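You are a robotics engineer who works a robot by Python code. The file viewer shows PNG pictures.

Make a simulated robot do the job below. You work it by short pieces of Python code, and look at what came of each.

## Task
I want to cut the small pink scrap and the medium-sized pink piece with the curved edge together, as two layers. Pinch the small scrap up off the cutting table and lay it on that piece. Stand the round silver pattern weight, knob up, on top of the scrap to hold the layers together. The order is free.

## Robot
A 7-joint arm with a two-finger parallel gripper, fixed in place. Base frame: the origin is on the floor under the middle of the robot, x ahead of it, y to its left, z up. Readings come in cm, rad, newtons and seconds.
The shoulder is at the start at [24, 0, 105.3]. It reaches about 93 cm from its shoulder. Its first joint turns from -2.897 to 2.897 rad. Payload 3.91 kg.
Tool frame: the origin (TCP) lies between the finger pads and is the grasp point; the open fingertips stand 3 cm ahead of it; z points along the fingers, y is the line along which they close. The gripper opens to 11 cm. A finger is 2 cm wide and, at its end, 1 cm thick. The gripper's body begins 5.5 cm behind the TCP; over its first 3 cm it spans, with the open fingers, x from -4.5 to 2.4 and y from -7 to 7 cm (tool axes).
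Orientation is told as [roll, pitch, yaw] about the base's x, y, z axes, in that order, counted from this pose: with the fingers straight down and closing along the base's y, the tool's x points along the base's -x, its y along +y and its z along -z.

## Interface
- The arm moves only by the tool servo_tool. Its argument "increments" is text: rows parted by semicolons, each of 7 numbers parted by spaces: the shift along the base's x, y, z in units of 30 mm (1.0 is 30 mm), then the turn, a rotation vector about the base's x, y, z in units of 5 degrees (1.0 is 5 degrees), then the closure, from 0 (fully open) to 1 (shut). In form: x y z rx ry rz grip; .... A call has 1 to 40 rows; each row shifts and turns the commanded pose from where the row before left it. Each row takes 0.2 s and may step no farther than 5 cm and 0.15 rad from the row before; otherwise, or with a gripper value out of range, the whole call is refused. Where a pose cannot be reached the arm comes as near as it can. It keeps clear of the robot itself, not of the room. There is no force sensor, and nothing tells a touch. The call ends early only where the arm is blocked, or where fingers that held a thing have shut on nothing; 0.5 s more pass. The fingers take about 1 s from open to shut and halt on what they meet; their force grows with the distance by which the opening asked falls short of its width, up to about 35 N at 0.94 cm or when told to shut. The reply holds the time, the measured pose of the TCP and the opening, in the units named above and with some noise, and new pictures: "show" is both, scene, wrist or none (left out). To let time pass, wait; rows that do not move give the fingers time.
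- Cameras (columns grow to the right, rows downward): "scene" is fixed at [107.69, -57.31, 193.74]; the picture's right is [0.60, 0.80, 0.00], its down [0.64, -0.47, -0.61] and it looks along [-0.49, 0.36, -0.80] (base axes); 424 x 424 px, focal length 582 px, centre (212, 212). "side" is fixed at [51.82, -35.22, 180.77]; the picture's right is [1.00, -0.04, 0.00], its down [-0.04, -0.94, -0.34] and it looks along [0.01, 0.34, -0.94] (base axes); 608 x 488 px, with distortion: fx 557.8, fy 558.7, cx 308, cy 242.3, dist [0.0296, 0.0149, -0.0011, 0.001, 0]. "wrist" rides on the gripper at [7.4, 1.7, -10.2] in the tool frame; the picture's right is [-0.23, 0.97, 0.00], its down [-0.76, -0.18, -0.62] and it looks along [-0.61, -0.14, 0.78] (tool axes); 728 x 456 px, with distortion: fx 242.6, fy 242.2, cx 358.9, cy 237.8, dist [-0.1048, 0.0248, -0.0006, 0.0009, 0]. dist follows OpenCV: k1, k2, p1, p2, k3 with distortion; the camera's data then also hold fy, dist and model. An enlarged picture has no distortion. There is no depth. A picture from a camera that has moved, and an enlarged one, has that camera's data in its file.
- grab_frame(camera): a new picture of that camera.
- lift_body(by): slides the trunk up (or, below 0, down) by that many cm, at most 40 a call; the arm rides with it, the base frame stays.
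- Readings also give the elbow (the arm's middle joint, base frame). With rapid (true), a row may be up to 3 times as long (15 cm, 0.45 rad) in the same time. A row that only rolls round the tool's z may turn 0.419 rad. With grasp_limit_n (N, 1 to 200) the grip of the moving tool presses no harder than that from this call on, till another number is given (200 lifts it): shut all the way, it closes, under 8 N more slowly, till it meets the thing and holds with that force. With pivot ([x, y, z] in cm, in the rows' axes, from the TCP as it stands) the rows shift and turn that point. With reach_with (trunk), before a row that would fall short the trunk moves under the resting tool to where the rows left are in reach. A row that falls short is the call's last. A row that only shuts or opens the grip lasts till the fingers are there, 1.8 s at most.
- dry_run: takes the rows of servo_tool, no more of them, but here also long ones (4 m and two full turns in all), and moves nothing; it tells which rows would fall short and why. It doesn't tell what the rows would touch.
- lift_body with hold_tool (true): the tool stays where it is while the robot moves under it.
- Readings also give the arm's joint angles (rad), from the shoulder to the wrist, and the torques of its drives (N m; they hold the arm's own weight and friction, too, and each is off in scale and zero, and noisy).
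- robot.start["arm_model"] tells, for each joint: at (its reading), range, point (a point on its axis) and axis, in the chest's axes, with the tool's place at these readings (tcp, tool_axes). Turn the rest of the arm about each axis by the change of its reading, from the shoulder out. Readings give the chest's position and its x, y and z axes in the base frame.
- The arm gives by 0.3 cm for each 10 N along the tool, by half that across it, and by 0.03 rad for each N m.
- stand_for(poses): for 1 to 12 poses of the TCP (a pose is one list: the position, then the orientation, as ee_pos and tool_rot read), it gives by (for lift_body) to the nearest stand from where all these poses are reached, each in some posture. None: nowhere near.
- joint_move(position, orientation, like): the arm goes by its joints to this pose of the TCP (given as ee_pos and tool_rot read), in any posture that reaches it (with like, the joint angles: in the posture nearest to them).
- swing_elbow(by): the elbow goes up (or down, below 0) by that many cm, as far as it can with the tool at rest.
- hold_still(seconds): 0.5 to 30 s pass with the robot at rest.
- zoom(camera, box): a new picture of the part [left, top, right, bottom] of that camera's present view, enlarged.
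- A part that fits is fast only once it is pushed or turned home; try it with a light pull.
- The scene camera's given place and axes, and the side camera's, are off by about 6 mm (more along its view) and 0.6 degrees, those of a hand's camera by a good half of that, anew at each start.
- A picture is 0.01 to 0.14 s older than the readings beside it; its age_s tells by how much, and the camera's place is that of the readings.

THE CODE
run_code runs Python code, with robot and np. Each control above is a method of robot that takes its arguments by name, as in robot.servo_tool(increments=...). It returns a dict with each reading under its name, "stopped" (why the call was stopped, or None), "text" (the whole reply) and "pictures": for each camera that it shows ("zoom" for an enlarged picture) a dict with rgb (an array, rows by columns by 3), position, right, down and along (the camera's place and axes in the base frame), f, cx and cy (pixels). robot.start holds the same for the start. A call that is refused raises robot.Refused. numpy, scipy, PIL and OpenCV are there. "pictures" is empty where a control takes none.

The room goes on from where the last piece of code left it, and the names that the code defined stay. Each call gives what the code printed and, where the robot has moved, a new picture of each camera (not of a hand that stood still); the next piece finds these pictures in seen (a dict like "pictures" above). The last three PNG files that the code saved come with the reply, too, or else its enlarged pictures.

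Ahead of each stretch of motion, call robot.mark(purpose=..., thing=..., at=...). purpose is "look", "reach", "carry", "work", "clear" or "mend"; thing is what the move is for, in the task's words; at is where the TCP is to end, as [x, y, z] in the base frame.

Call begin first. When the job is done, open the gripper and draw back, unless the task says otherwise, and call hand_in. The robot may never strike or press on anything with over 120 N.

Request:
begin()

```text
The code runs in /workdir/runs/start0.
time_s: 0.0
ee_pos: [32.91, -33.27, 122.16]
tool_rot: [0.001, 0.0, 0.0]
width: 11.0
joint angles: [0.162, 2.14, 0.918, 1.778, -2.327, -1.97, -2.299]
joint torques: [-1.04, 10.95, -2.83, -4.58, -0.18, -0.13, -0.19]
elbow: [52.36, -7.34, 126.31]
trunk travel left (down, up): [-56.8, 11.5]
chest position: [14.17, 0.09, 105.28]
chest axes: [[1.0, -0.0002, 0.0], [0.0002, 1.0, 0.0], [0.0, 0.0, 1.0]]
at 0 s; pictures: scene, wrist, side
```

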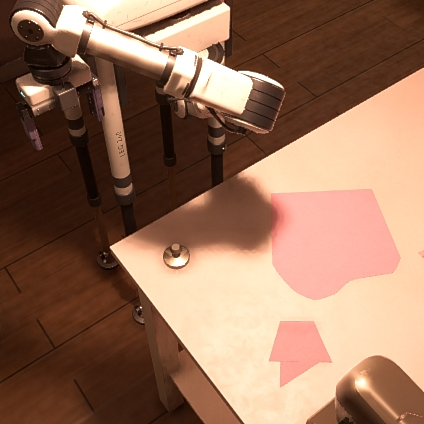

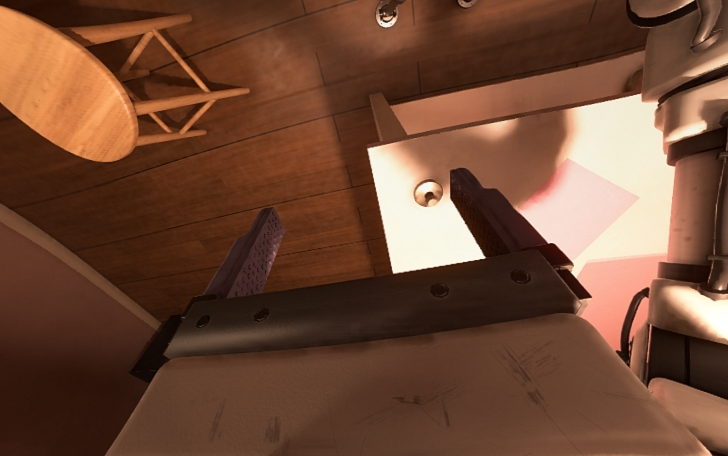

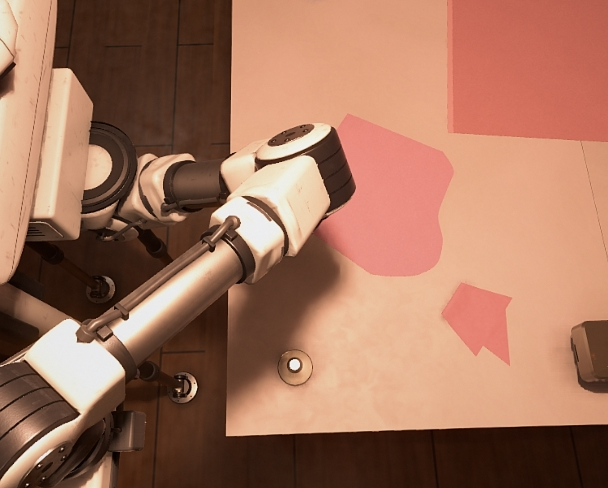

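```python
print(robot.start.keys())
for k,v in robot.start.items():
    if k!='pictures': print(k, v)
for c,p in robot.start['pictures'].items():
    print(c,{k:v for k,v in p.items() if k!='rgb'})
from PIL import Image
def sv(r,name):
    p=r['pictures']; k=list(p.keys())[0]
    Image.fromarray(p[k]['rgb']).save(name); return p[k]
z1=sv(robot.zoom(camera='side',box=[425,265,535,375]),'z1.png')
z2=sv(robot.zoom(camera='scene',box=[250,305,350,405]),'z2.png')
z3=sv(robot.zoom(camera='scene',box=[146,225,206,285]),'z3.png')
print({k:v for k,v in z1.items() if k!='rgb'}, z1['rgb'].shape)
```

```text
dict_keys(['stopped', 'text', 'time_s', 'ee_pos', 'tool_rot', 'width', 'joint angles', 'joint torques', 'elbow', 'trunk travel left (down, up)', 'chest position', 'chest axes', 'pictures', 'arm_model'])
stopped None
text time_s: 0.0
ee_pos: [32.91, -33.27, 122.16]
tool_rot: [0.001, 0.0, 0.0]
width: 11.0
joint angles: [0.162, 2.14, 0.918, 1.778, -2.327, -1.97, -2.299]
joint torques: [-1.04, 10.95, -2.83, -4.58, -0.18, -0.13, -0.19]
elbow: [52.36, -7.34, 126.31]
trunk travel left (down, up): [-56.8, 11.5]
chest position: [14.17, 0.09, 105.28]
chest axes: [[1.0, -0.0002, 0.0], [0.0002, 1.0, 0.0], [0.0, 0.0, 1.0]]
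time_s 0.0
ee_pos [32.91, -33.27, 122.16]
tool_rot [0.001, 0.0, 0.0]
width 11.0
joint angles [0.162, 2.14, 0.918, 1.778, -2.327, -1.97, -2.299]
joint torques [-1.04, 10.95, -2.83, -4.58, -0.18, -0.13, -0.19]
elbow [52.36, -7.34, 126.31]
trunk travel left (down, up) [-56.8, 11.5]
chest position [14.17, 0.09, 105.28]
chest axes [[1.0, -0.0002, 0.0], [0.0002, 1.0, 0.0], [0.0, 0.0, 1.0]]
arm_model {'at': [0.16232, 2.13908, 0.91874, 1.77901, -2.3274, -1.97048, -2.29947], 'range': [[-2.86234, 2.86234], [-1.15192, 2.16421], [-2.56563, 2.56563], [0.03491, 2.56563], [-2.86234, 2.86234], [-2.00713, 2.00713], [-3.00197, 3.00197]], 'point': [[10.0, 0.0, 10.0], [10.0, 0.0, 0.0], [18.98, -1.47, 5.81], [38.35, -7.48, 21.18], [33.83, -16.41, 27.89], [18.83, -33.24, 37.42], [18.83, -33.24, 30.42]], 'axis': [[0.0, 0.0, -1.0], [-0.1616, -0.9869, 0.0], [0.8317, -0.1362, 0.5382], [0.3241, -0.668, -0.6699], [-0.6129, -0.6877, 0.3892], [-0.7465, 0.6654, 0.0], [-0.0001, 0.0, -1.0]], 'slides': [False, False, False, False, False, False, False], 'tcp': [18.83, -33.24, 16.92], 'tool_axes': [[-1.0, -0.0006, 0.0001], [-0.0006, 1.0, 0.0], [-0.0001, 0.0, -1.0]]}
scene {'position': array([107.69, -57.31, 193.74]), 'right': array([0.5966, 0.8025, 0.    ]), 'down': array([ 0.6383, -0.4746, -0.6061]), 'along': array([-0.4864,  0.3616, -0.7954]), 'f': 582.5, 'cx': 212.0, 'cy': 212.0, 'age_s': 0.08}
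wrist {'position': array([ 25.55, -31.41, 132.53]), 'right': array([ 2.276e-01,  9.737e-01, -3.000e-04]), 'down': array([ 0.7626, -0.1781,  0.622 ]), 'along': array([ 0.6055, -0.1418, -0.7831]), 'f': 242.6, 'cx': 358.9, 'cy': 237.8, 'fy': 242.2, 'dist': array([-0.1048,  0.0248, -0.0006,  0.0009,  0.    ]), 'model': 'radial', 'age_s': 0.025}
side {'position': array([ 51.82, -35.22, 180.77]), 'right': array([ 0.9993, -0.0384,  0.    ]), 'down': array([-0.0361, -0.9393, -0.3413]), 'along': array([ 0.0131,  0.341 , -0.94  ]), 'f': 557.8, 'cx': 308.0, 'cy': 242.3, 'fy': 558.7, 'dist': array([ 0.0296,  0.0149, -0.0011,  0.001 ,  0.    ]), 'model': 'radial', 'age_s': 0.116}
{'position': array([ 51.82, -35.22, 180.77]), 'right': array([ 0.9993, -0.0384,  0.    ]), 'down': array([-0.0361, -0.9393, -0.3413]), 'along': array([ 0.0131,  0.341 , -0.94  ]), 'f': 2478.0, 'cx': -456.1, 'cy': -100.7, 'age_s': 0.116} (486, 608, 3)
at 0 s; pictures: z1.png, z2.png, z3.png
```

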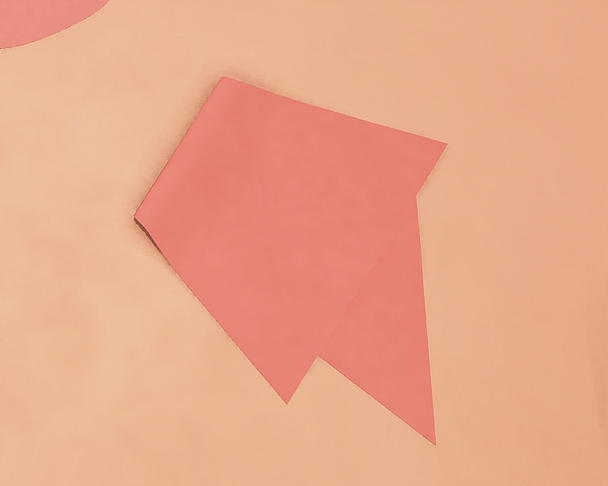

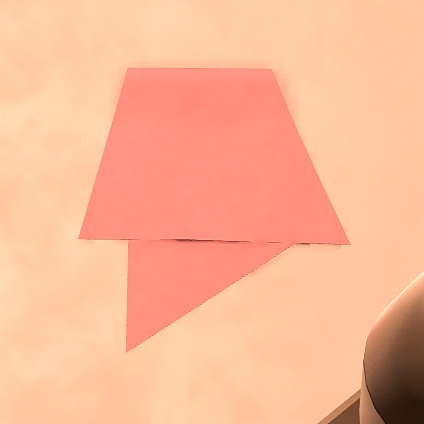

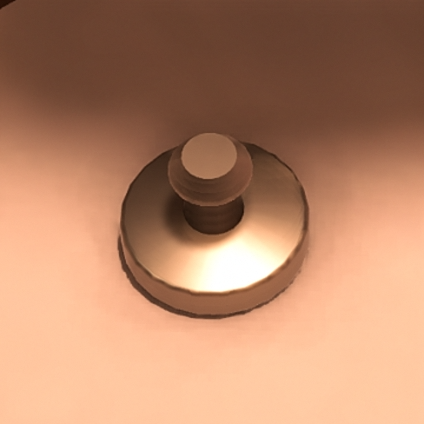

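```python
z4=sv(robot.zoom(camera='side',box=[430,275,500,345]),'z4.png')
z5=sv(robot.zoom(camera='side',box=[220,0,608,440]),'z5.png')
z6=sv(robot.zoom(camera='scene',box=[224,160,424,424]),'z6.png')
```

```text
at 0 s; pictures: z4.png, z5.png, z6.png
```

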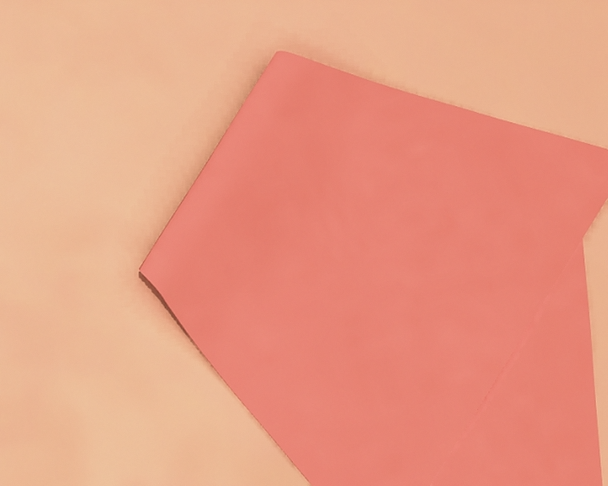

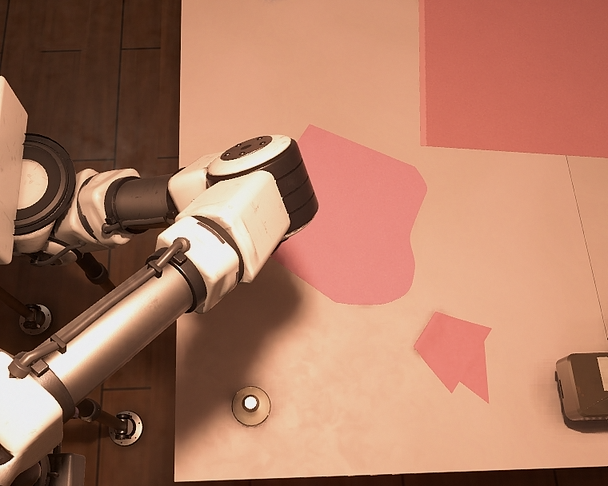

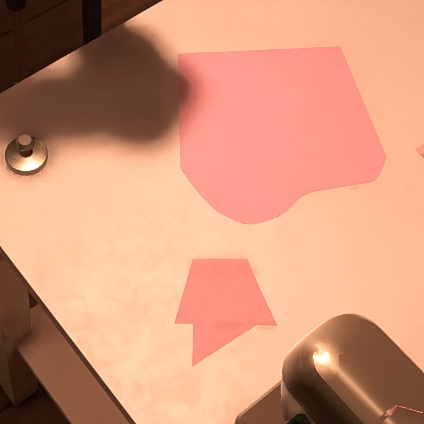

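```python
import cv2
def ray(p,u,v):
    if 'dist' in p and p.get('dist') is not None:
        K=np.array([[p['f'],0,p['cx']],[0,p.get('fy',p['f']),p['cy']],[0,0,1]])
        x,y=cv2.undistortPointsIter(np.array([[[u,v]]],float),K,np.array(p['dist']),None,None,(3,100,1e-9))[0,0]
    else:
        x=(u-p['cx'])/p['f']; y=(v-p['cy'])/p.get('fy',p['f'])
    d=np.array(p['along'])+x*np.array(p['right'])+y*np.array(p['down'])
    return np.array(p['position'],float), d/np.linalg.norm(d)
def tri(*rs):
    A=np.zeros((3,3));b=np.zeros(3)
    for o,d in rs:
        M=np.eye(3)-np.outer(d,d);A+=M;b+=M@o
    X=np.linalg.solve(A,b)
    return X,[np.linalg.norm(np.cross(X-o,d)) for o,d in rs]
def onz(p,u,v,z):
    o,d=ray(p,u,v); return o+d*(z-o[2])/d[2]
def proj(p,X):
    X=np.array(X,float)-p['position']
    x,y,z=X@p['right'],X@p['down'],X@p['along']
    x/=z;y/=z
    if 'dist' in p:
        k1,k2,p1,p2,k3=p['dist'];r2=x*x+y*y
        s=1+k1*r2+k2*r2*r2+k3*r2**3
        x,y=x*s+2*p1*x*y+p2*(r2+2*x*x),y*s+p1*(r2+2*y*y)+2*p2*x*y
    return np.array([p['cx']+p['f']*x,p['cy']+p.get('fy',p['f'])*y])
np.set_printoptions(precision=2,suppress=True)
S=robot.start['pictures']
pairs={'foldA':((135,217),(127,68)),'foldB':((223,76),(272,69)),'topC':((447,144),(350,245)),'topD':((287,404),(78,238)),'tip':((436,445),(126,352)),'n1':((318,356),(129,240)),'n2':((416,196),(298,243))}
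for k,(a,b) in pairs.items():
    print(k,*tri(ray(z1,*a),ray(z2,*b)))
print('corner',*tri(ray(S['side'],226,436),ray(S['scene'],110,246)),*tri(ray(S['side'],226,436),ray(S['scene'],110,246),ray(S['wrist'],368,148)))
print('pc',*tri(ray(S['side'],348,114),ray(S['scene'],372,189)),*tri(ray(S['side'],348,114),ray(S['scene'],372,189),ray(S['wrist'],640,197)))
z7=sv(robot.zoom(camera='side',box=[255,330,335,400]),'z7.png')
z8=sv(robot.zoom(camera='wrist',box=[388,163,468,223]),'z8.png')
z9=sv(robot.zoom(camera='side',box=[300,100,480,290]),'z9.png')
```

```text
foldA [ 74.23 -16.04  91.44] [np.float64(0.023851961999467212), np.float64(0.023851961999469717)]
foldB [ 78.18 -10.79  91.38] [np.float64(0.009781625779071311), np.float64(0.00978162577906497)]
topC [ 86.33 -13.58  90.86] [np.float64(0.0066907975755070405), np.float64(0.006690797575503908)]
topD [ 79.   -22.93  90.91] [np.float64(0.006898561842064026), np.float64(0.006898561842047041)]
tip [ 84.13 -24.57  90.88] [np.float64(0.002560156085540834), np.float64(0.0025601560855236325)]
n1 [ 80.39 -21.22  90.88] [np.float64(0.02895955789484301), np.float64(0.0289595578948361)]
n2 [ 84.89 -15.43  90.87] [np.float64(0.08474902282921126), np.float64(0.08474902282921504)]
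corner [ 39.46 -33.42  91.32] [np.float64(0.056936567219734606), np.float64(0.0569365672197478)] [ 39.15 -33.21  90.6 ] [np.float64(0.2678031046394632), np.float64(0.19078908292082147), np.float64(0.2566897736723391)]
pc [61.49 22.39 91.23] [np.float64(0.10201206630068095), np.float64(0.10201206630067797)] [61.33 22.93 90.28] [np.float64(0.2405502143111128), np.float64(0.31966366380543215), np.float64(0.24640659652340793)]
at 0 s; pictures: z7.png, z8.png, z9.png
```

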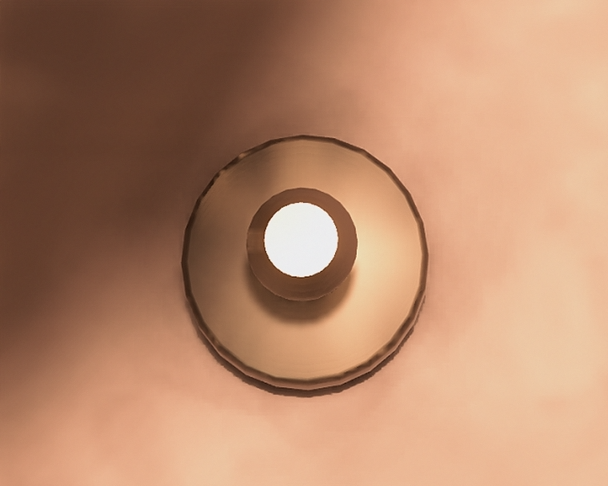

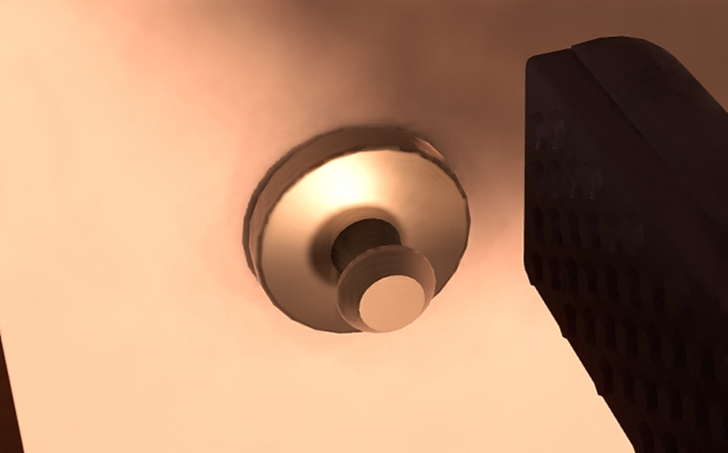

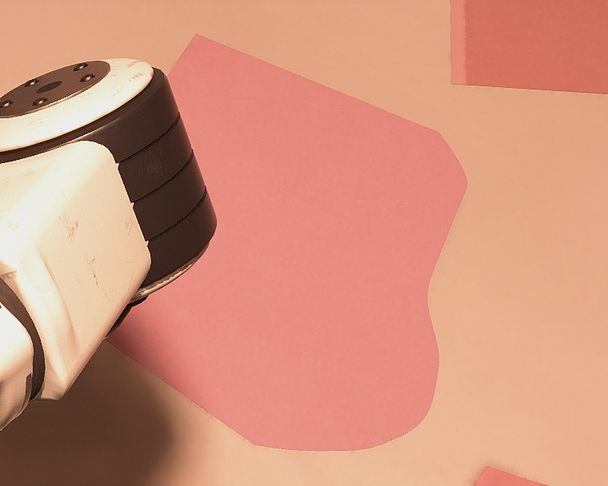

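```python
print('knob top',*tri(ray(z7,301,239),ray(z3,209,156)),*tri(ray(z7,301,239),ray(z3,209,156),ray(z8,392,303)))
zt=90.9
def ortho(p,x0,x1,y0,y1,z,s=15):
    xs=np.arange(x0,x1,1/s);ys=np.arange(y1,y0,-1/s)
    XX,YY=np.meshgrid(xs,ys)
    P=np.stack([XX,YY,np.full_like(XX,z)],-1).reshape(-1,3)
    uv=proj(p,P)
    im=cv2.remap(p['rgb'],uv[0].reshape(XX.shape).astype(np.float32),uv[1].reshape(XX.shape).astype(np.float32),cv2.INTER_CUBIC)
    return im
def grid(im,x0,x1,y0,y1,s,step=5):
    im=im.copy()
    for x in range(int(np.ceil(x0/step)*step),int(x1),step):
        cv2.line(im,(int((x-x0)*s),0),(int((x-x0)*s),im.shape[0]),(60,60,60),1);cv2.putText(im,str(x),(int((x-x0)*s)+2,12),0,0.4,(0,0,255))
    for y in range(int(np.ceil(y0/step)*step),int(y1),step):
        cv2.line(im,(0,int((y1-y)*s)),(im.shape[1],int((y1-y)*s)),(60,60,60),1);cv2.putText(im,str(y),(2,int((y1-y)*s)-2),0,0.4,(0,0,255))
    return im
zp=robot.zoom(camera='scene',box=[255,170,415,330])['pictures']['zoom']
Image.fromarray(grid(ortho(z6,40,100,-35,30,zt,12),40,100,-35,30,12)).save('o1.png')
Image.fromarray(grid(ortho(S['side'],40,105,-35,30,zt,12),40,105,-35,30,12)).save('o2.png')
zm=sv(robot.zoom(camera='side',box=[520,300,608,410]),'zm.png')
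```

```text
knob top [ 50.21 -23.74  95.17] [np.float64(0.062044839053796604), np.float64(0.06204483905380211)] [ 50.04 -23.57  94.7 ] [np.float64(0.18284635314659362), np.float64(0.131400849829379), np.float64(0.14015932344289816)]
at 0 s; pictures: o1.png, o2.png, zm.png
```

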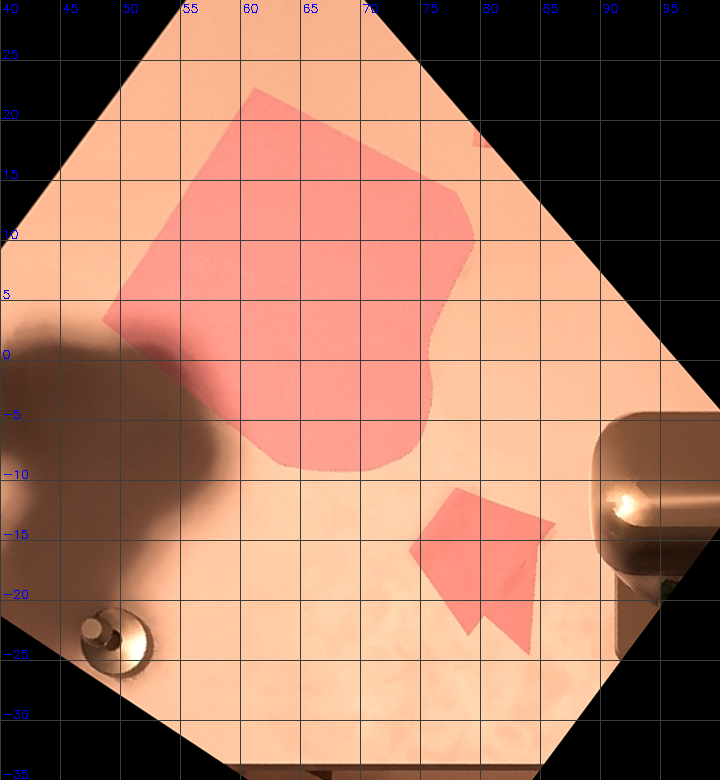

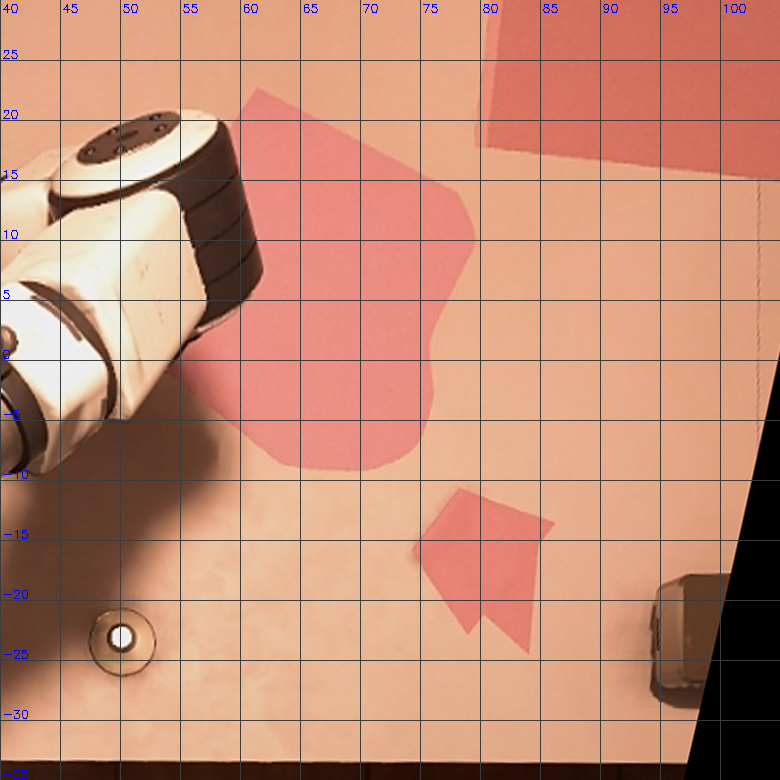

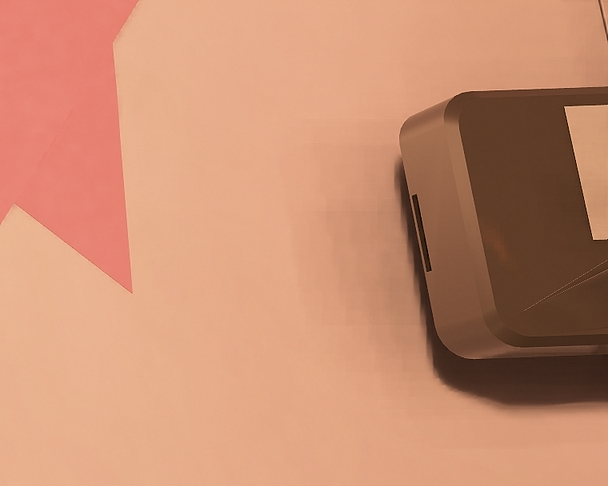

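```python
zg=sv(robot.zoom(camera='scene',box=[0,0,170,170]),'zg.png')
zm2=sv(robot.zoom(camera='scene',box=[294,294,424,424]),'zm2.png')
zw=sv(robot.zoom(camera='wrist',box=[160,130,620,400]),'zw.png')
print(robot.stand_for(poses=[[83,-21,93.5,0,0,0.93],[83,-21,118,0,0,0.93],[56,12,115,0,0,0.93],[70,0,94,0,0,0.93],[50,-23.6,95,0,0,0.5]])['text'])
print(robot.dry_run(increments=f"{(83-32.91)/3} {(-21+33.27)/3} {(104-122.16)/3} 0 0 {53/5} 0.7; 0 0 {-10.5/3} 0 0 0 0.7")['text'])
```

```text
by: 10.0
every row is in reach
at 0 s; pictures: scene, wrist, side, zg.png, zm2.png, zw.png
```

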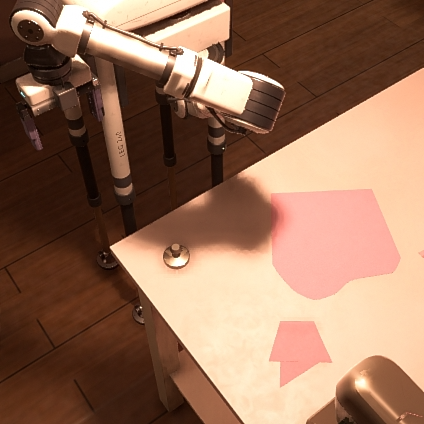

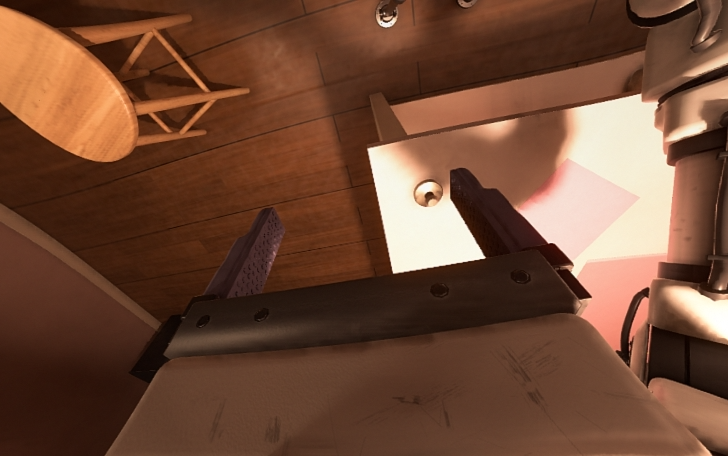

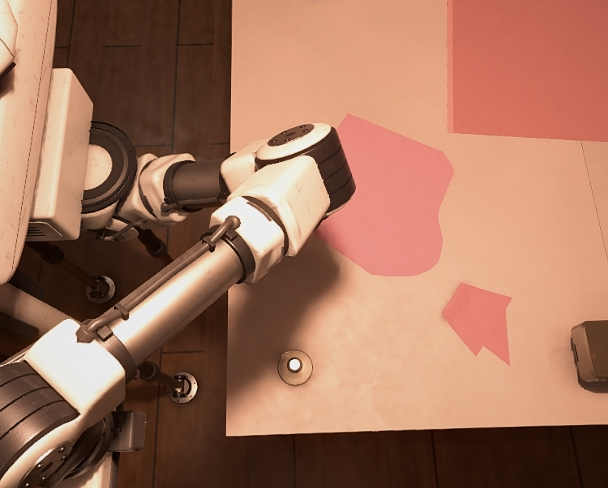

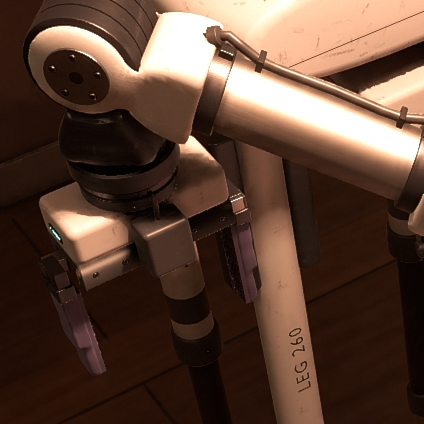

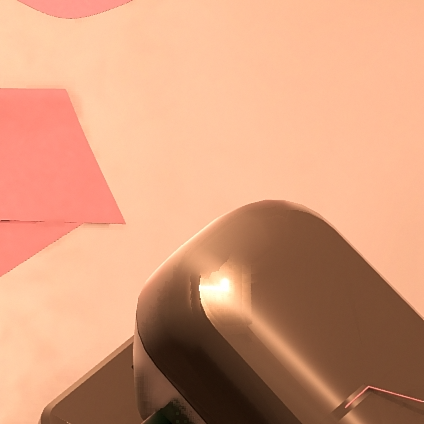

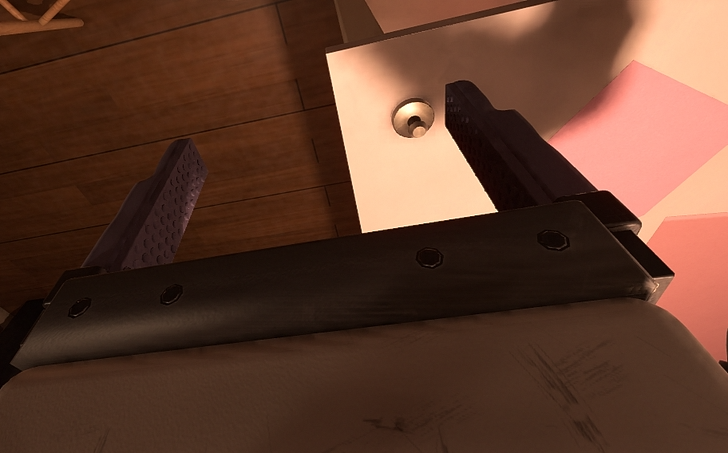

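```python
print('machine base corner',*tri(ray(zm,497,338),ray(zm2,46,412)))
piece=np.array([(48.5,3.3),(61.2,22.7),(77.9,14),(79.5,10.3),(76,2.5),(75.7,0),(76,-3),(74.8,-7),(72.5,-8.7),(69,-9.3),(63.2,-8.7)],np.float32)
scr=np.array([(-2.64,-8.4),(9.24,-8.6),(6.57,0),(8.5,7.1),(-0.87,13.04),(0,0)])
def dens(P,n=6): return np.concatenate([np.linspace(P[i],P[(i+1)%len(P)],n,endpoint=False) for i in range(len(P))])
from scipy.optimize import minimize
for yaw in range(0,120,10):
    a=np.radians(yaw); f=np.array([np.cos(a),np.sin(a)]); n=np.array([np.sin(a),-np.cos(a)])
    Q=dens(scr)@np.stack([f,n])
    fn=lambda t:-min(cv2.pointPolygonTest(piece,(float(x),float(y)),True) for x,y in Q+t)
    r=min((minimize(fn,np.array([64,6])-Q.mean(0)+d,method='Nelder-Mead') for d in [(0,0),(2,2),(-2,1)]),key=lambda r:r.fun)
    print(yaw,round(-r.fun,2),r.x,'tip',r.x+scr[4]@np.stack([f,n]))
def dry(wps,start=None):
    cur=np.array(start,float);rows=[]
    for w in wps:
        w=np.array(w,float);d=w-cur;cur=w
        rows.append(f"{d[0]/3:.3f} {d[1]/3:.3f} {d[2]/3:.3f} 0 0 {d[3]/5:.3f} 0.7")
    return robot.dry_run(increments=';'.join(rows))['text']
st=[32.91,-33.27,122.16,0]
print(dry([(83,-22,104,45),(83,-22,93.5,45),(76,-15,116,45),(56,12,115,45),(71,-2,94,45),(68,-4,104,45),(50,-23.6,104,45),(50,-23.6,95.5,45),(50,-23.6,102,45),(63,6,102,45),(63,6,95.5,45),(60,0,112,45)],st))
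```

```text
machine base corner [ 92.71 -27.23  99.19] [np.float64(0.21151838342442683), np.float64(0.21151838342441806)]
0 1.5 [64.67  5.79] tip [63.8  -7.25]
10 1.77 [62.5  6. ] tip [63.91 -7.  ]
20 2.02 [62.35  5.59] tip [65.99 -6.96]
30 2.38 [62.76  4.87] tip [68.52 -6.86]
40 2.66 [62.79  4.2 ] tip [70.5  -6.35]
50 2.93 [62.56  3.62] tip [71.99 -5.43]
60 2.67 [61.64  1.89] tip [72.5  -5.38]
70 1.78 [61.93  1.42] tip [73.89 -3.85]
80 0.92 [62.24  1.54] tip [74.93 -1.59]
90 0.29 [62.48  1.75] tip [75.52  0.88]
100 0.3 [63.16  2.15] tip [76.15  3.56]
110 0.9 [64.19  2.71] tip [76.74  6.36]
every row is in reach
at 0 s; pictures: scene, wrist, side
```

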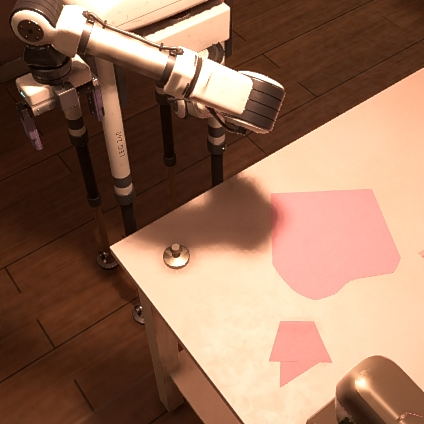

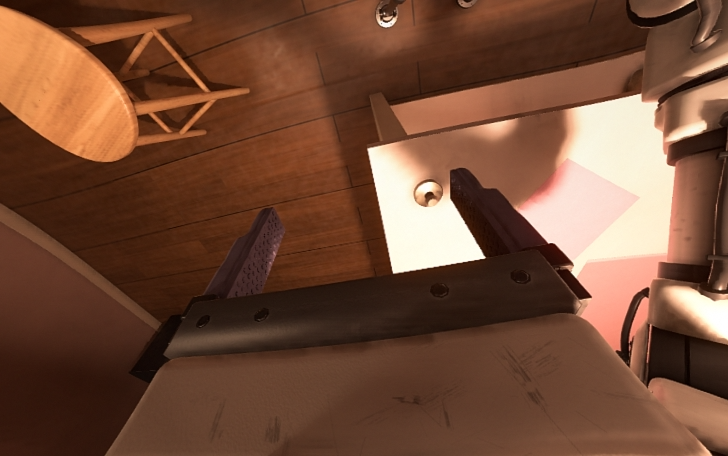

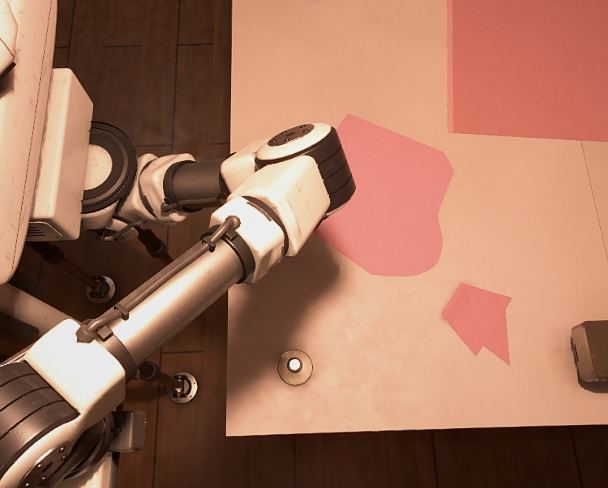

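```python
from scipy.spatial.transform import Rotation as Rot
from scipy.interpolate import PchipInterpolator
cmd=np.array([32.91,-33.27,122.16,0.0]); cg=0.0
def G(w): return float(np.clip(1-w/11.0,0,1))
def path(wps,vmax=4.0,acc=1.2,smooth=True):
    P=np.array([cmd]+[np.array(w,float) for w in wps])
    d=np.maximum(np.linalg.norm(np.diff(P[:,:3],axis=0),axis=1),np.abs(np.diff(P[:,3]))*0.6)
    s=np.r_[0,np.cumsum(np.maximum(d,1e-6))];L=s[-1]
    F=PchipInterpolator(s,P) if smooth else (lambda t:np.stack([np.interp(t,s,P[:,i]) for i in range(4)],1))
    n=1
    while True:
        v=np.minimum(vmax,acc*np.minimum(np.arange(n)+0.7,np.arange(n)[::-1]+0.5))
        if v.sum()>=L: break
        n+=1
    t=np.cumsum(v)/v.sum()*L
    return F(np.minimum(t,L))
def send(Q,grips,show=None,dryrun=False,**kw):
    global cmd,cg,last
    rows=[];c=cmd.copy()
    for q,g in zip(Q,grips):
        d=q-c;c=q.copy()
        rows.append(f"{d[0]/3:.4f} {d[1]/3:.4f} {d[2]/3:.4f} 0 0 {d[3]/5:.4f} {g:.4f}")
    if dryrun: return robot.dry_run(increments=';'.join(rows))['text']
    if show: kw['show']=show
    r=robot.servo_tool(increments=';'.join(rows),**kw)
    cmd=c;cg=grips[-1];last=r
    print(len(rows),'rows; cmd',cmd,'stopped',r['stopped']);print(r['text'])
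    return r
def go(wps,g=None,vmax=4.0,acc=1.2,**kw):
    Q=path(wps,vmax,acc)
    gs=np.full(len(Q),cg) if g is None else np.minimum(1,np.linspace(0,1.4,len(Q)+1)[1:])*(g-cg)+cg
    return send(Q,gs,**kw)
robot.mark(purpose='reach',thing='small pink scrap',at=[82.8,-22.3,93.6])
r1=go([(66,-25.5,112,28),(80.5,-22.6,103,36)],g=G(2.7))
```

```text
17 rows; cmd [ 80.5 -22.6 103.   36. ] stopped None
time_s: 4.6
ee_pos: [80.54, -22.6, 103.13]
tool_rot: [-0.001, -0.002, 0.632]
width: 2.78
joint angles: [-0.237, 1.824, 1.426, 1.19, -1.759, -1.796, -1.623]
joint torques: [-0.8, 19.94, -4.31, -1.46, -0.12, -0.23, -0.14]
elbow: [58.38, 4.73, 115.16]
joints allow a turn about the tool's z of: [4.538, -1.396]
trunk travel left (down, up): [-56.8, 11.5]
chest position: [14.16, -0.01, 105.47]
chest axes: [[1.0, 0.0, 0.0], [0.0, 1.0, 0.0], [0.0, 0.0, 1.0]]
at 5 s; pictures: scene, wrist, side
```

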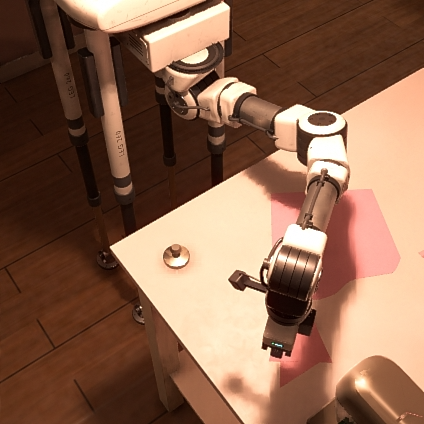

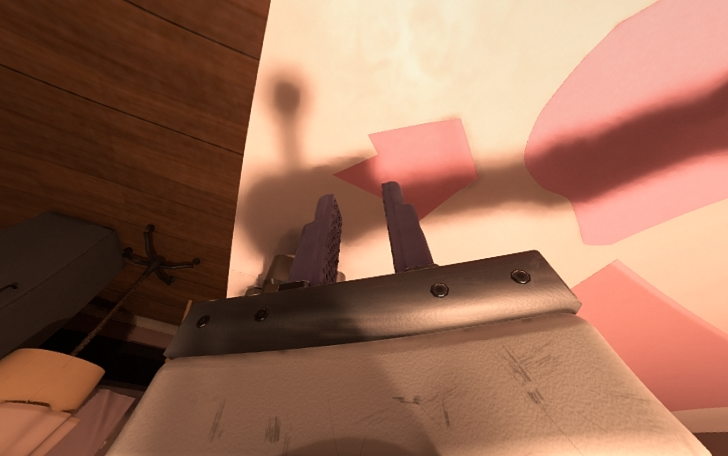

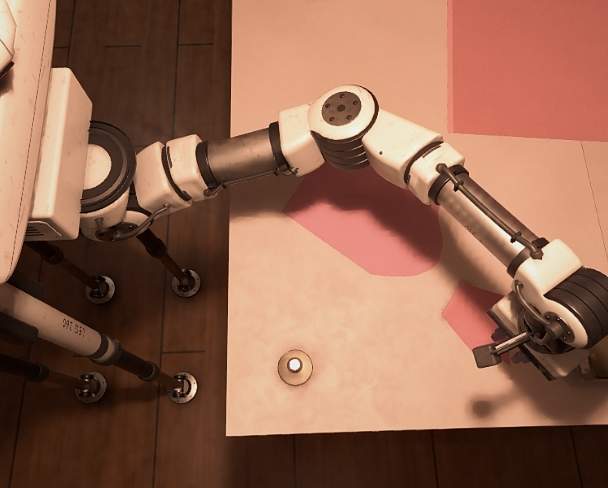

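```python
W1=seen['wrist'];S1=dict(seen)
w1=sv(robot.zoom(camera='wrist',box=[300,105,500,230]),'w1.png')
w1b=sv(robot.zoom(camera='wrist',box=[305,150,425,225]),'w1b.png')
w1c=sv(robot.zoom(camera='wrist',box=[510,160,690,290]),'w1c.png')
for p in (W1,w1,w1b): print({k:v for k,v in p.items() if k!='rgb'})
```

```text
{'position': array([ 73.59, -25.44, 113.4 ]), 'right': array([-0.39,  0.92,  0.  ]), 'down': array([0.72, 0.3 , 0.62]), 'along': array([ 0.57,  0.24, -0.78]), 'f': 242.6, 'cx': 358.9, 'cy': 237.8, 'fy': 242.2, 'dist': array([-0.1 ,  0.02, -0.  ,  0.  ,  0.  ]), 'model': 'radial', 'age_s': 0.038}
{'position': array([ 73.59, -25.44, 113.4 ]), 'right': array([-0.39,  0.92,  0.  ]), 'down': array([0.72, 0.3 , 0.62]), 'along': array([ 0.57,  0.24, -0.78]), 'f': 822.8, 'cx': 213.3, 'cy': 480.0, 'age_s': 0.038}
{'position': array([ 73.59, -25.44, 113.4 ]), 'right': array([-0.39,  0.92,  0.  ]), 'down': array([0.72, 0.3 , 0.62]), 'along': array([ 0.57,  0.24, -0.78]), 'f': 1429.0, 'cx': 327.3, 'cy': 528.6, 'age_s': 0.038}
at 5 s; pictures: w1.png, w1b.png, w1c.png
```

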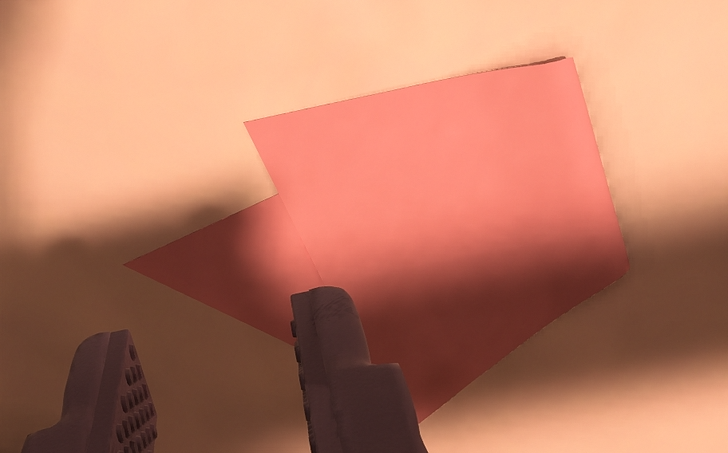

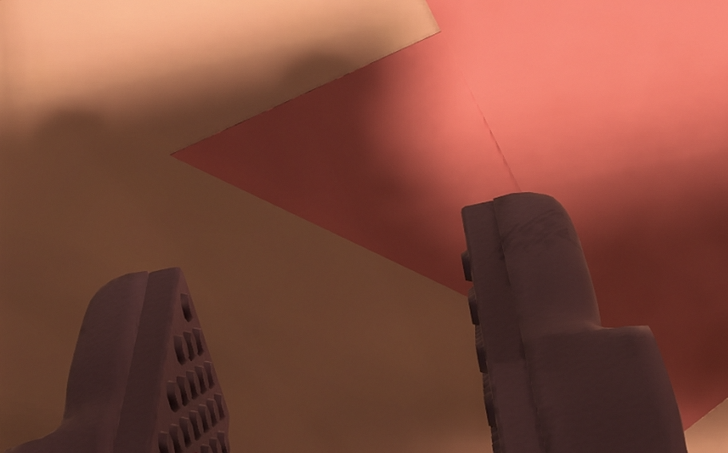

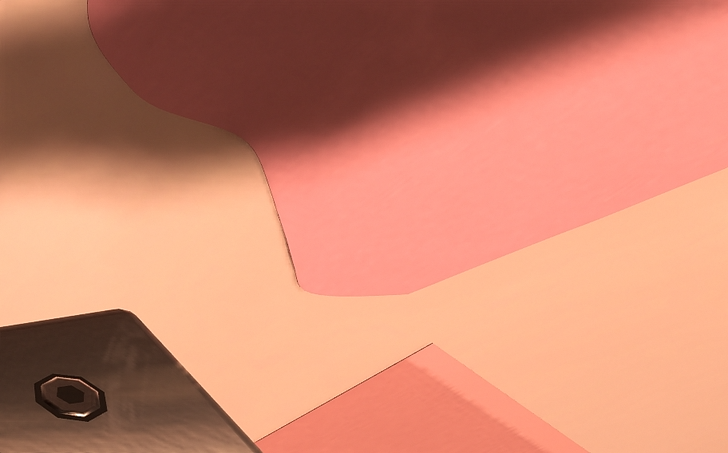

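```python
from scipy.optimize import least_squares
print('tip',*tri(ray(z1,436,445),ray(z2,126,352),ray(w1,122,265)))
print('D',*tri(ray(z1,287,404),ray(z2,78,238),ray(w1,244,122)))
# observations: name, camera kind, picture, u, v, sigma px(native)
obs=[('tip','side',z1,436,445),('tip','scene',z2,126,352),('tip','wrist',w1,122,265),('tip','wrist',w1b,170,155),
('D','side',z1,287,404),('D','scene',z2,78,238),('D','wrist',w1,244,122),
('n1','side',z1,318,356),('n1','scene',z2,129,240),('n1','wrist',w1,277.5,194),
('C','side',z1,447,144),('C','scene',z2,350,245),
('A','side',z1,135,217),('A','scene',z2,127,68),('A','wrist',w1,571,57),
('tc','side',S['side'],226,436),('tc','scene',S['scene'],110,246),('tc','wrist',zw,326,53),
('p1','side',z9,196,34),('p1','scene',z6,340,46),('p1','wrist',S['wrist'],640,197),
('p0','side',S1['side'],283,211),('p0','scene',z6,178,54),('p0','wrist',zw,634,60),
('p2','side',z9,440,133),('p2','wrist',w1c,410,293.5),('p2','scene',z6,386,156),
('big','side',z9,451,84),('big','wrist',w1c,433,343.5),('big','scene',z6,414.5,149),
('knob','side',z7,301,239),('knob','scene',z3,209,156),('knob','wrist',z8,392,303)]
flat={'tip':0.05,'D':0.08,'n1':0.08,'C':0.05,'tc':0,'p1':0.05,'p0':0.05,'p2':0.05,'big':0.1}
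def corr(p,c):
    R=np.stack([p['right'],p['down'],p['along']],1)
    q=dict(p);q['position']=p['position']+R@c[:3]
    R2=R@Rot.from_rotvec(c[3:]).as_matrix()
    q['right'],q['down'],q['along']=R2.T
    return q
def BA(obs,flat,extra=None):
    names=sorted({o[0] for o in obs});kinds=['side','scene','wrist']
    X0=[tri(*[ray(o[2],o[3],o[4]) for o in obs if o[0]==n])[0] for n in names]
    x0=np.r_[np.zeros(18),90.7,np.ravel(X0)]
    def res(x):
        C={k:x[6*i:6*i+6] for i,k in enumerate(kinds)};X=dict(zip(names,x[19:].reshape(-1,3)));r=[]
        for n,k,p,u,v in obs:
            sig=np.hypot(1.0,p['f']*(0.002 if k=='wrist' else 0.0003))
            r+=list((proj(corr(p,C[k]),X[n])-(u,v))/sig)
        for k in kinds:
            m=0.55 if k=='wrist' else 1
            r+=list(C[k][:3]/(np.array([0.4,0.4,0.7])*m))+list(C[k][3:]/(0.007*m))
        for n,h in flat.items():
            if n in X: r.append((X[n][2]-h-x[18])/0.04)
        if extra: r+=extra(C)
        return np.array(r)
    s=least_squares(res,x0);x=s.x
    cov=np.linalg.inv(s.jac.T@s.jac)
    print('cost',s.cost,'table',x[18],'+-',cov[18,18]**.5)
    C={k:x[6*i:6*i+6] for i,k in enumerate(kinds)};X=dict(zip(names,x[19:].reshape(-1,3)))
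    for k in C: print(k,C[k][:3],np.degrees(C[k][3:]))
    print(X)
    return C,X,x[18]
C,X,zt=BA(obs,flat)
def toolR(r):
    return Rot.from_euler('xyz',r).as_matrix()@np.diag([-1,1,-1])
Rt=toolR(last['tool_rot']);T=np.array(last['ee_pos'])
for sy in(-1,1):
  for x in (1,0.5,0,-1):
    P=T+Rt@np.array([x,sy*1.39,3]);print(sy,x,proj(w1b,P),proj(corr(w1b,C['wrist']),P))
```

```text
tip [ 84.1  -24.27  90.39] [np.float64(0.30712392851116804), np.float64(0.1647137514264204), np.float64(0.3854376942757184)]
D [ 78.96 -22.66  90.64] [np.float64(0.26074093705501744), np.float64(0.17928860214361564), np.float64(0.404178781232392)]
cost 6.5167161287647986 table 90.15129893001269 +- 0.327273377687424
side [-0.12 -0.13  0.17] [ 0.1  -0.24 -0.17]
scene [ 0.05 -0.17  0.57] [-0.04  0.09 -0.05]
wrist [-0.11 -0.11 -0.33] [ 0.11  0.19 -0.11]
{'A': array([ 73.94, -15.46,  90.69]), 'C': array([ 86.07, -12.98,  90.19]), 'D': array([ 78.73, -22.38,  90.23]), 'big': array([79.12, 18.55, 90.25]), 'knob': array([ 49.82, -23.25,  94.44]), 'n1': array([ 80.12, -20.68,  90.23]), 'p0': array([48.27,  3.92, 90.2 ]), 'p1': array([60.93, 23.43, 90.2 ]), 'p2': array([77.75, 14.66, 90.22]), 'tc': array([ 38.89, -32.98,  90.15]), 'tip': array([ 83.88, -24.03,  90.2 ])}
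-1 1 [160.17 245.85] [170.33 264.96]
-1 0.5 [174.53 287.99] [184.01 305.87]
-1 0 [188.33 328.46] [197.16 345.2 ]
-1 -1 [214.33 404.76] [221.98 419.44]
1 1 [426.74 187.4 ] [431.24 209.02]
1 0.5 [435.95 231.88] [439.98 252.11]
1 0 [444.78 274.55] [448.36 293.49]
1 -1 [461.4  354.89] [464.18 371.49]
at 5 s; pictures: none, as the robot has not moved
```

```python
robot.mark(purpose='reach',thing='small pink scrap',at=[82.65,-21.85,93.0])
r2=go([(82.65,-21.85,95.2,36)],vmax=2.5,acc=1.0)
W2=robot.grab_frame(camera='wrist')['pictures']['wrist']
w2=sv(robot.zoom(camera='wrist',box=[300,105,540,255]),'w2.png')
w2b=sv(robot.zoom(camera='wrist',box=[305,150,425,225]),'w2b.png')
s2=sv(robot.zoom(camera='side',box=[460,300,608,410]),'s2.png')
```

```text
6 rows; cmd [ 82.65 -21.85  95.2   36.  ] stopped None
time_s: 6.3
ee_pos: [82.74, -21.83, 95.19]
tool_rot: [-0.001, -0.002, 0.632]
width: 2.78
joint angles: [-0.251, 1.719, 1.496, 1.197, -1.682, -1.695, -1.59]
joint torques: [-1.4, 20.36, -4.97, -0.54, -0.14, -0.06, -0.24]
elbow: [59.41, 5.64, 110.95]
joints allow a turn about the tool's z of: [4.538, -1.396]
trunk travel left (down, up): [-56.8, 11.5]
chest position: [14.01, 0.01, 105.31]
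chest axes: [[1.0, 0.0, 0.0001], [0.0, 1.0, 0.0], [-0.0001, 0.0, 1.0]]
at 6 s; pictures: scene, wrist, side, w2.png, w2b.png, s2.png
```

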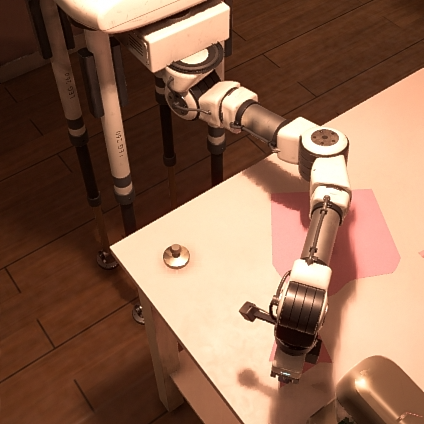

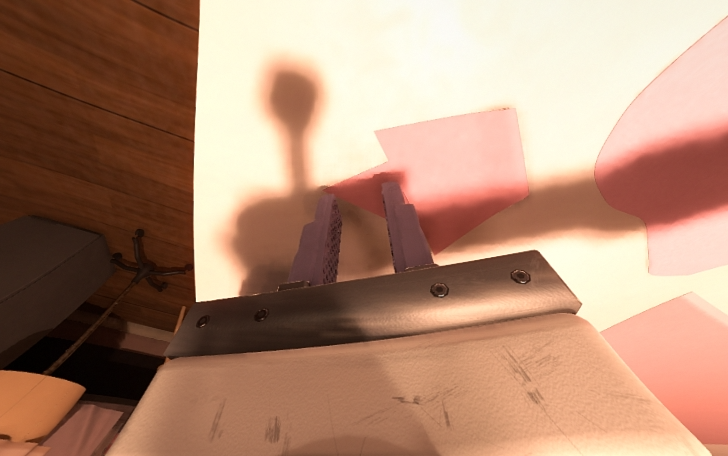

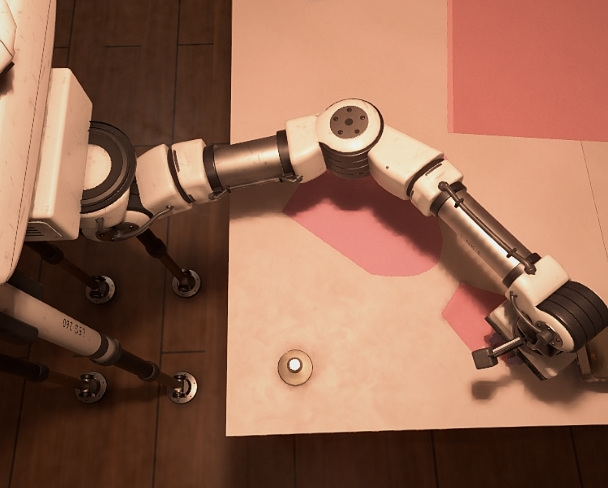

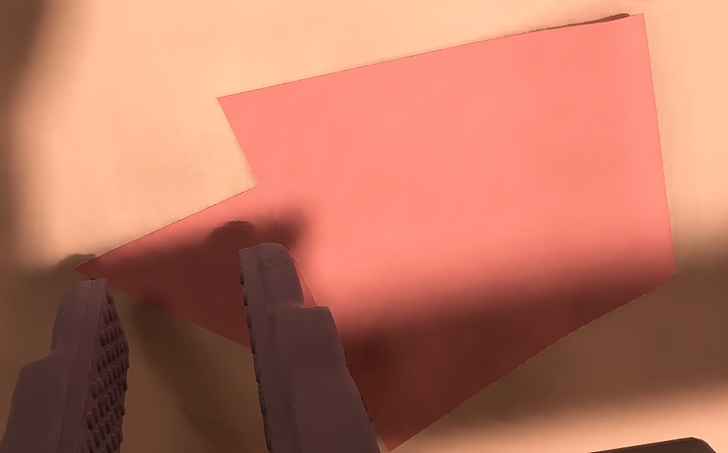

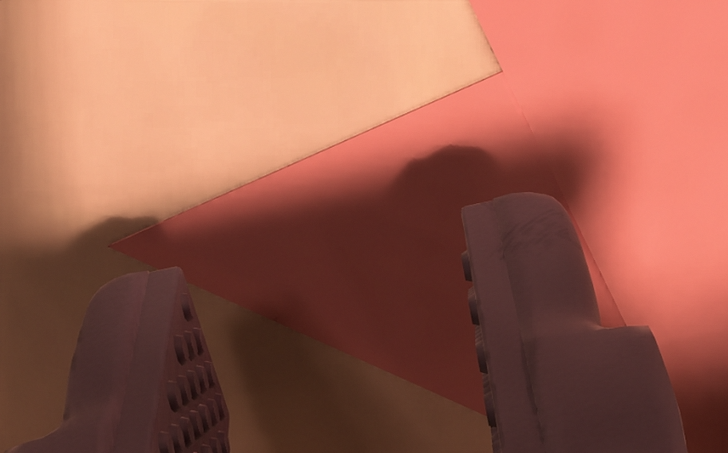

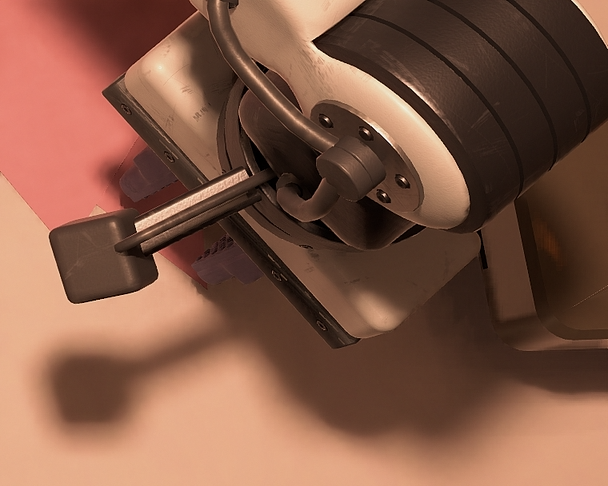

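```python
obs+= [('tip','wrist',w2,73,269),('tip','wrist',w2b,108,245),('D','wrist',w2,217,97.5),('n1','wrist',w2,259,185),('n1','wrist',w2b,502,71.5),('A','wrist',w2,642,13.5)]
C,X,zt=BA(obs,flat)
for n in('tip','D','n1','A'):
    print(n,tri(*[ray(corr(o[2],C['wrist']),o[3],o[4]) for o in obs if o[0]==n and o[1]=='wrist'])[0],tri(*[ray(o[2],o[3],o[4]) for o in obs if o[0]==n and o[1]=='wrist'])[0])
Rt=toolR(last['tool_rot']);T=np.array(last['ee_pos'])
wc=corr(w2b,C['wrist'])
for cam in (w2b,wc):
  for uv in [(181,267),(461,208),(530,193),(125,274)]:
    print(uv,Rt.T@(onz(cam,*uv,T[2]-3)-T))
for n in('tip','D','n1','C'): print(n,Rt.T@(X[n]-T))
s=50
im=ortho(corr(w2,C['wrist']),76,88,-27,-15,zt+0.05,s)
for sy in(-1,1):
    pts=[T+Rt@np.array([x,sy*y,0]) for x,y in[(1,1.39),(1,2.39),(-1,2.39),(-1,1.39)]]
    cv2.polylines(im,[np.int32([((p[0]-76)*s,(-15-p[1])*s) for p in pts])],True,(0,255,0),1)
cv2.line(im,*[(int((X[n][0]-76)*s),int((-15-X[n][1])*s)) for n in 'DC'],(0,0,255),1)
Image.fromarray(im).save('o1.png')
```

```text
cost 9.196757299541487 table 90.10538534595037 +- 0.29956143168435445
side [-0.14 -0.1   0.11] [ 0.05 -0.23 -0.22]
scene [ 0.06 -0.14  0.46] [-0.07  0.05 -0.07]
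wrist [-0.12 -0.15 -0.44] [ 0.    0.05 -0.21]
{'A': array([ 73.97, -15.52,  90.57]), 'C': array([ 86.1 , -13.06,  90.15]), 'D': array([ 78.76, -22.47,  90.18]), 'big': array([79.12, 18.49, 90.2 ]), 'knob': array([ 49.81, -23.36,  94.39]), 'n1': array([ 80.14, -20.76,  90.18]), 'p0': array([48.25,  3.82, 90.15]), 'p1': array([60.91, 23.34, 90.15]), 'p2': array([77.74, 14.6 , 90.18]), 'tc': array([ 38.88, -33.11,  90.11]), 'tip': array([ 83.92, -24.12,  90.16])}
tip [ 83.79 -24.14  90.43] [ 84.07 -23.88  90.22]
D [ 79.3  -22.1   87.68] [ 79.66 -21.79  87.23]
n1 [ 80.16 -20.74  90.09] [ 80.51 -20.44  89.75]
A [ 73.95 -15.37  90.3 ] [ 74.29 -15.06  90.04]
(181, 267) [ 0.66 -1.23  3.  ]
(461, 208) [0.65 1.73 3.  ]
(530, 193) [0.65 2.43 3.  ]
(125, 274) [ 0.71 -1.82  3.  ]
(181, 267) [ 0.94 -1.31  3.  ]
(461, 208) [0.94 1.7  3.  ]
(530, 193) [0.95 2.42 3.  ]
(125, 274) [ 0.99 -1.92  3.  ]
tip [ 0.41 -2.54  5.03]
D [3.6  1.84 5.  ]
n1 [1.47 2.4  5.01]
C [-7.88  5.1   5.05]
at 6 s; pictures: o1.png
```

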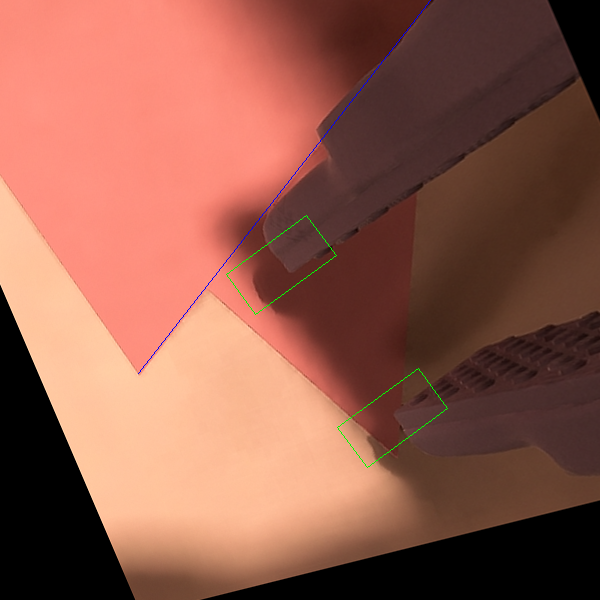

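```python
r3=go([(82.67,-21.88,92.9,36)],vmax=0.8,acc=0.4)
w3=sv(robot.zoom(camera='wrist',box=[300,135,440,225]),'w3.png')
```

```text
5 rows; cmd [ 82.67 -21.88  92.9   36.  ] stopped None
time_s: 8.0
ee_pos: [82.67, -21.87, 93.2]
tool_rot: [0.003, 0.001, 0.629]
width: 2.52
joint angles: [-0.253, 1.686, 1.506, 1.213, -1.658, -1.674, -1.597]
joint torques: [-1.11, 19.78, -4.13, -0.23, -0.25, -0.15, -0.23]
elbow: [59.52, 5.4, 109.67]
joints allow a turn about the tool's z of: [4.538, -1.396]
trunk travel left (down, up): [-56.8, 11.5]
chest position: [13.98, 0.02, 105.32]
chest axes: [[1.0, 0.0, 0.0003], [0.0, 1.0, -0.0001], [-0.0003, 0.0001, 1.0]]
at 8 s; pictures: scene, wrist, side, w3.png
```

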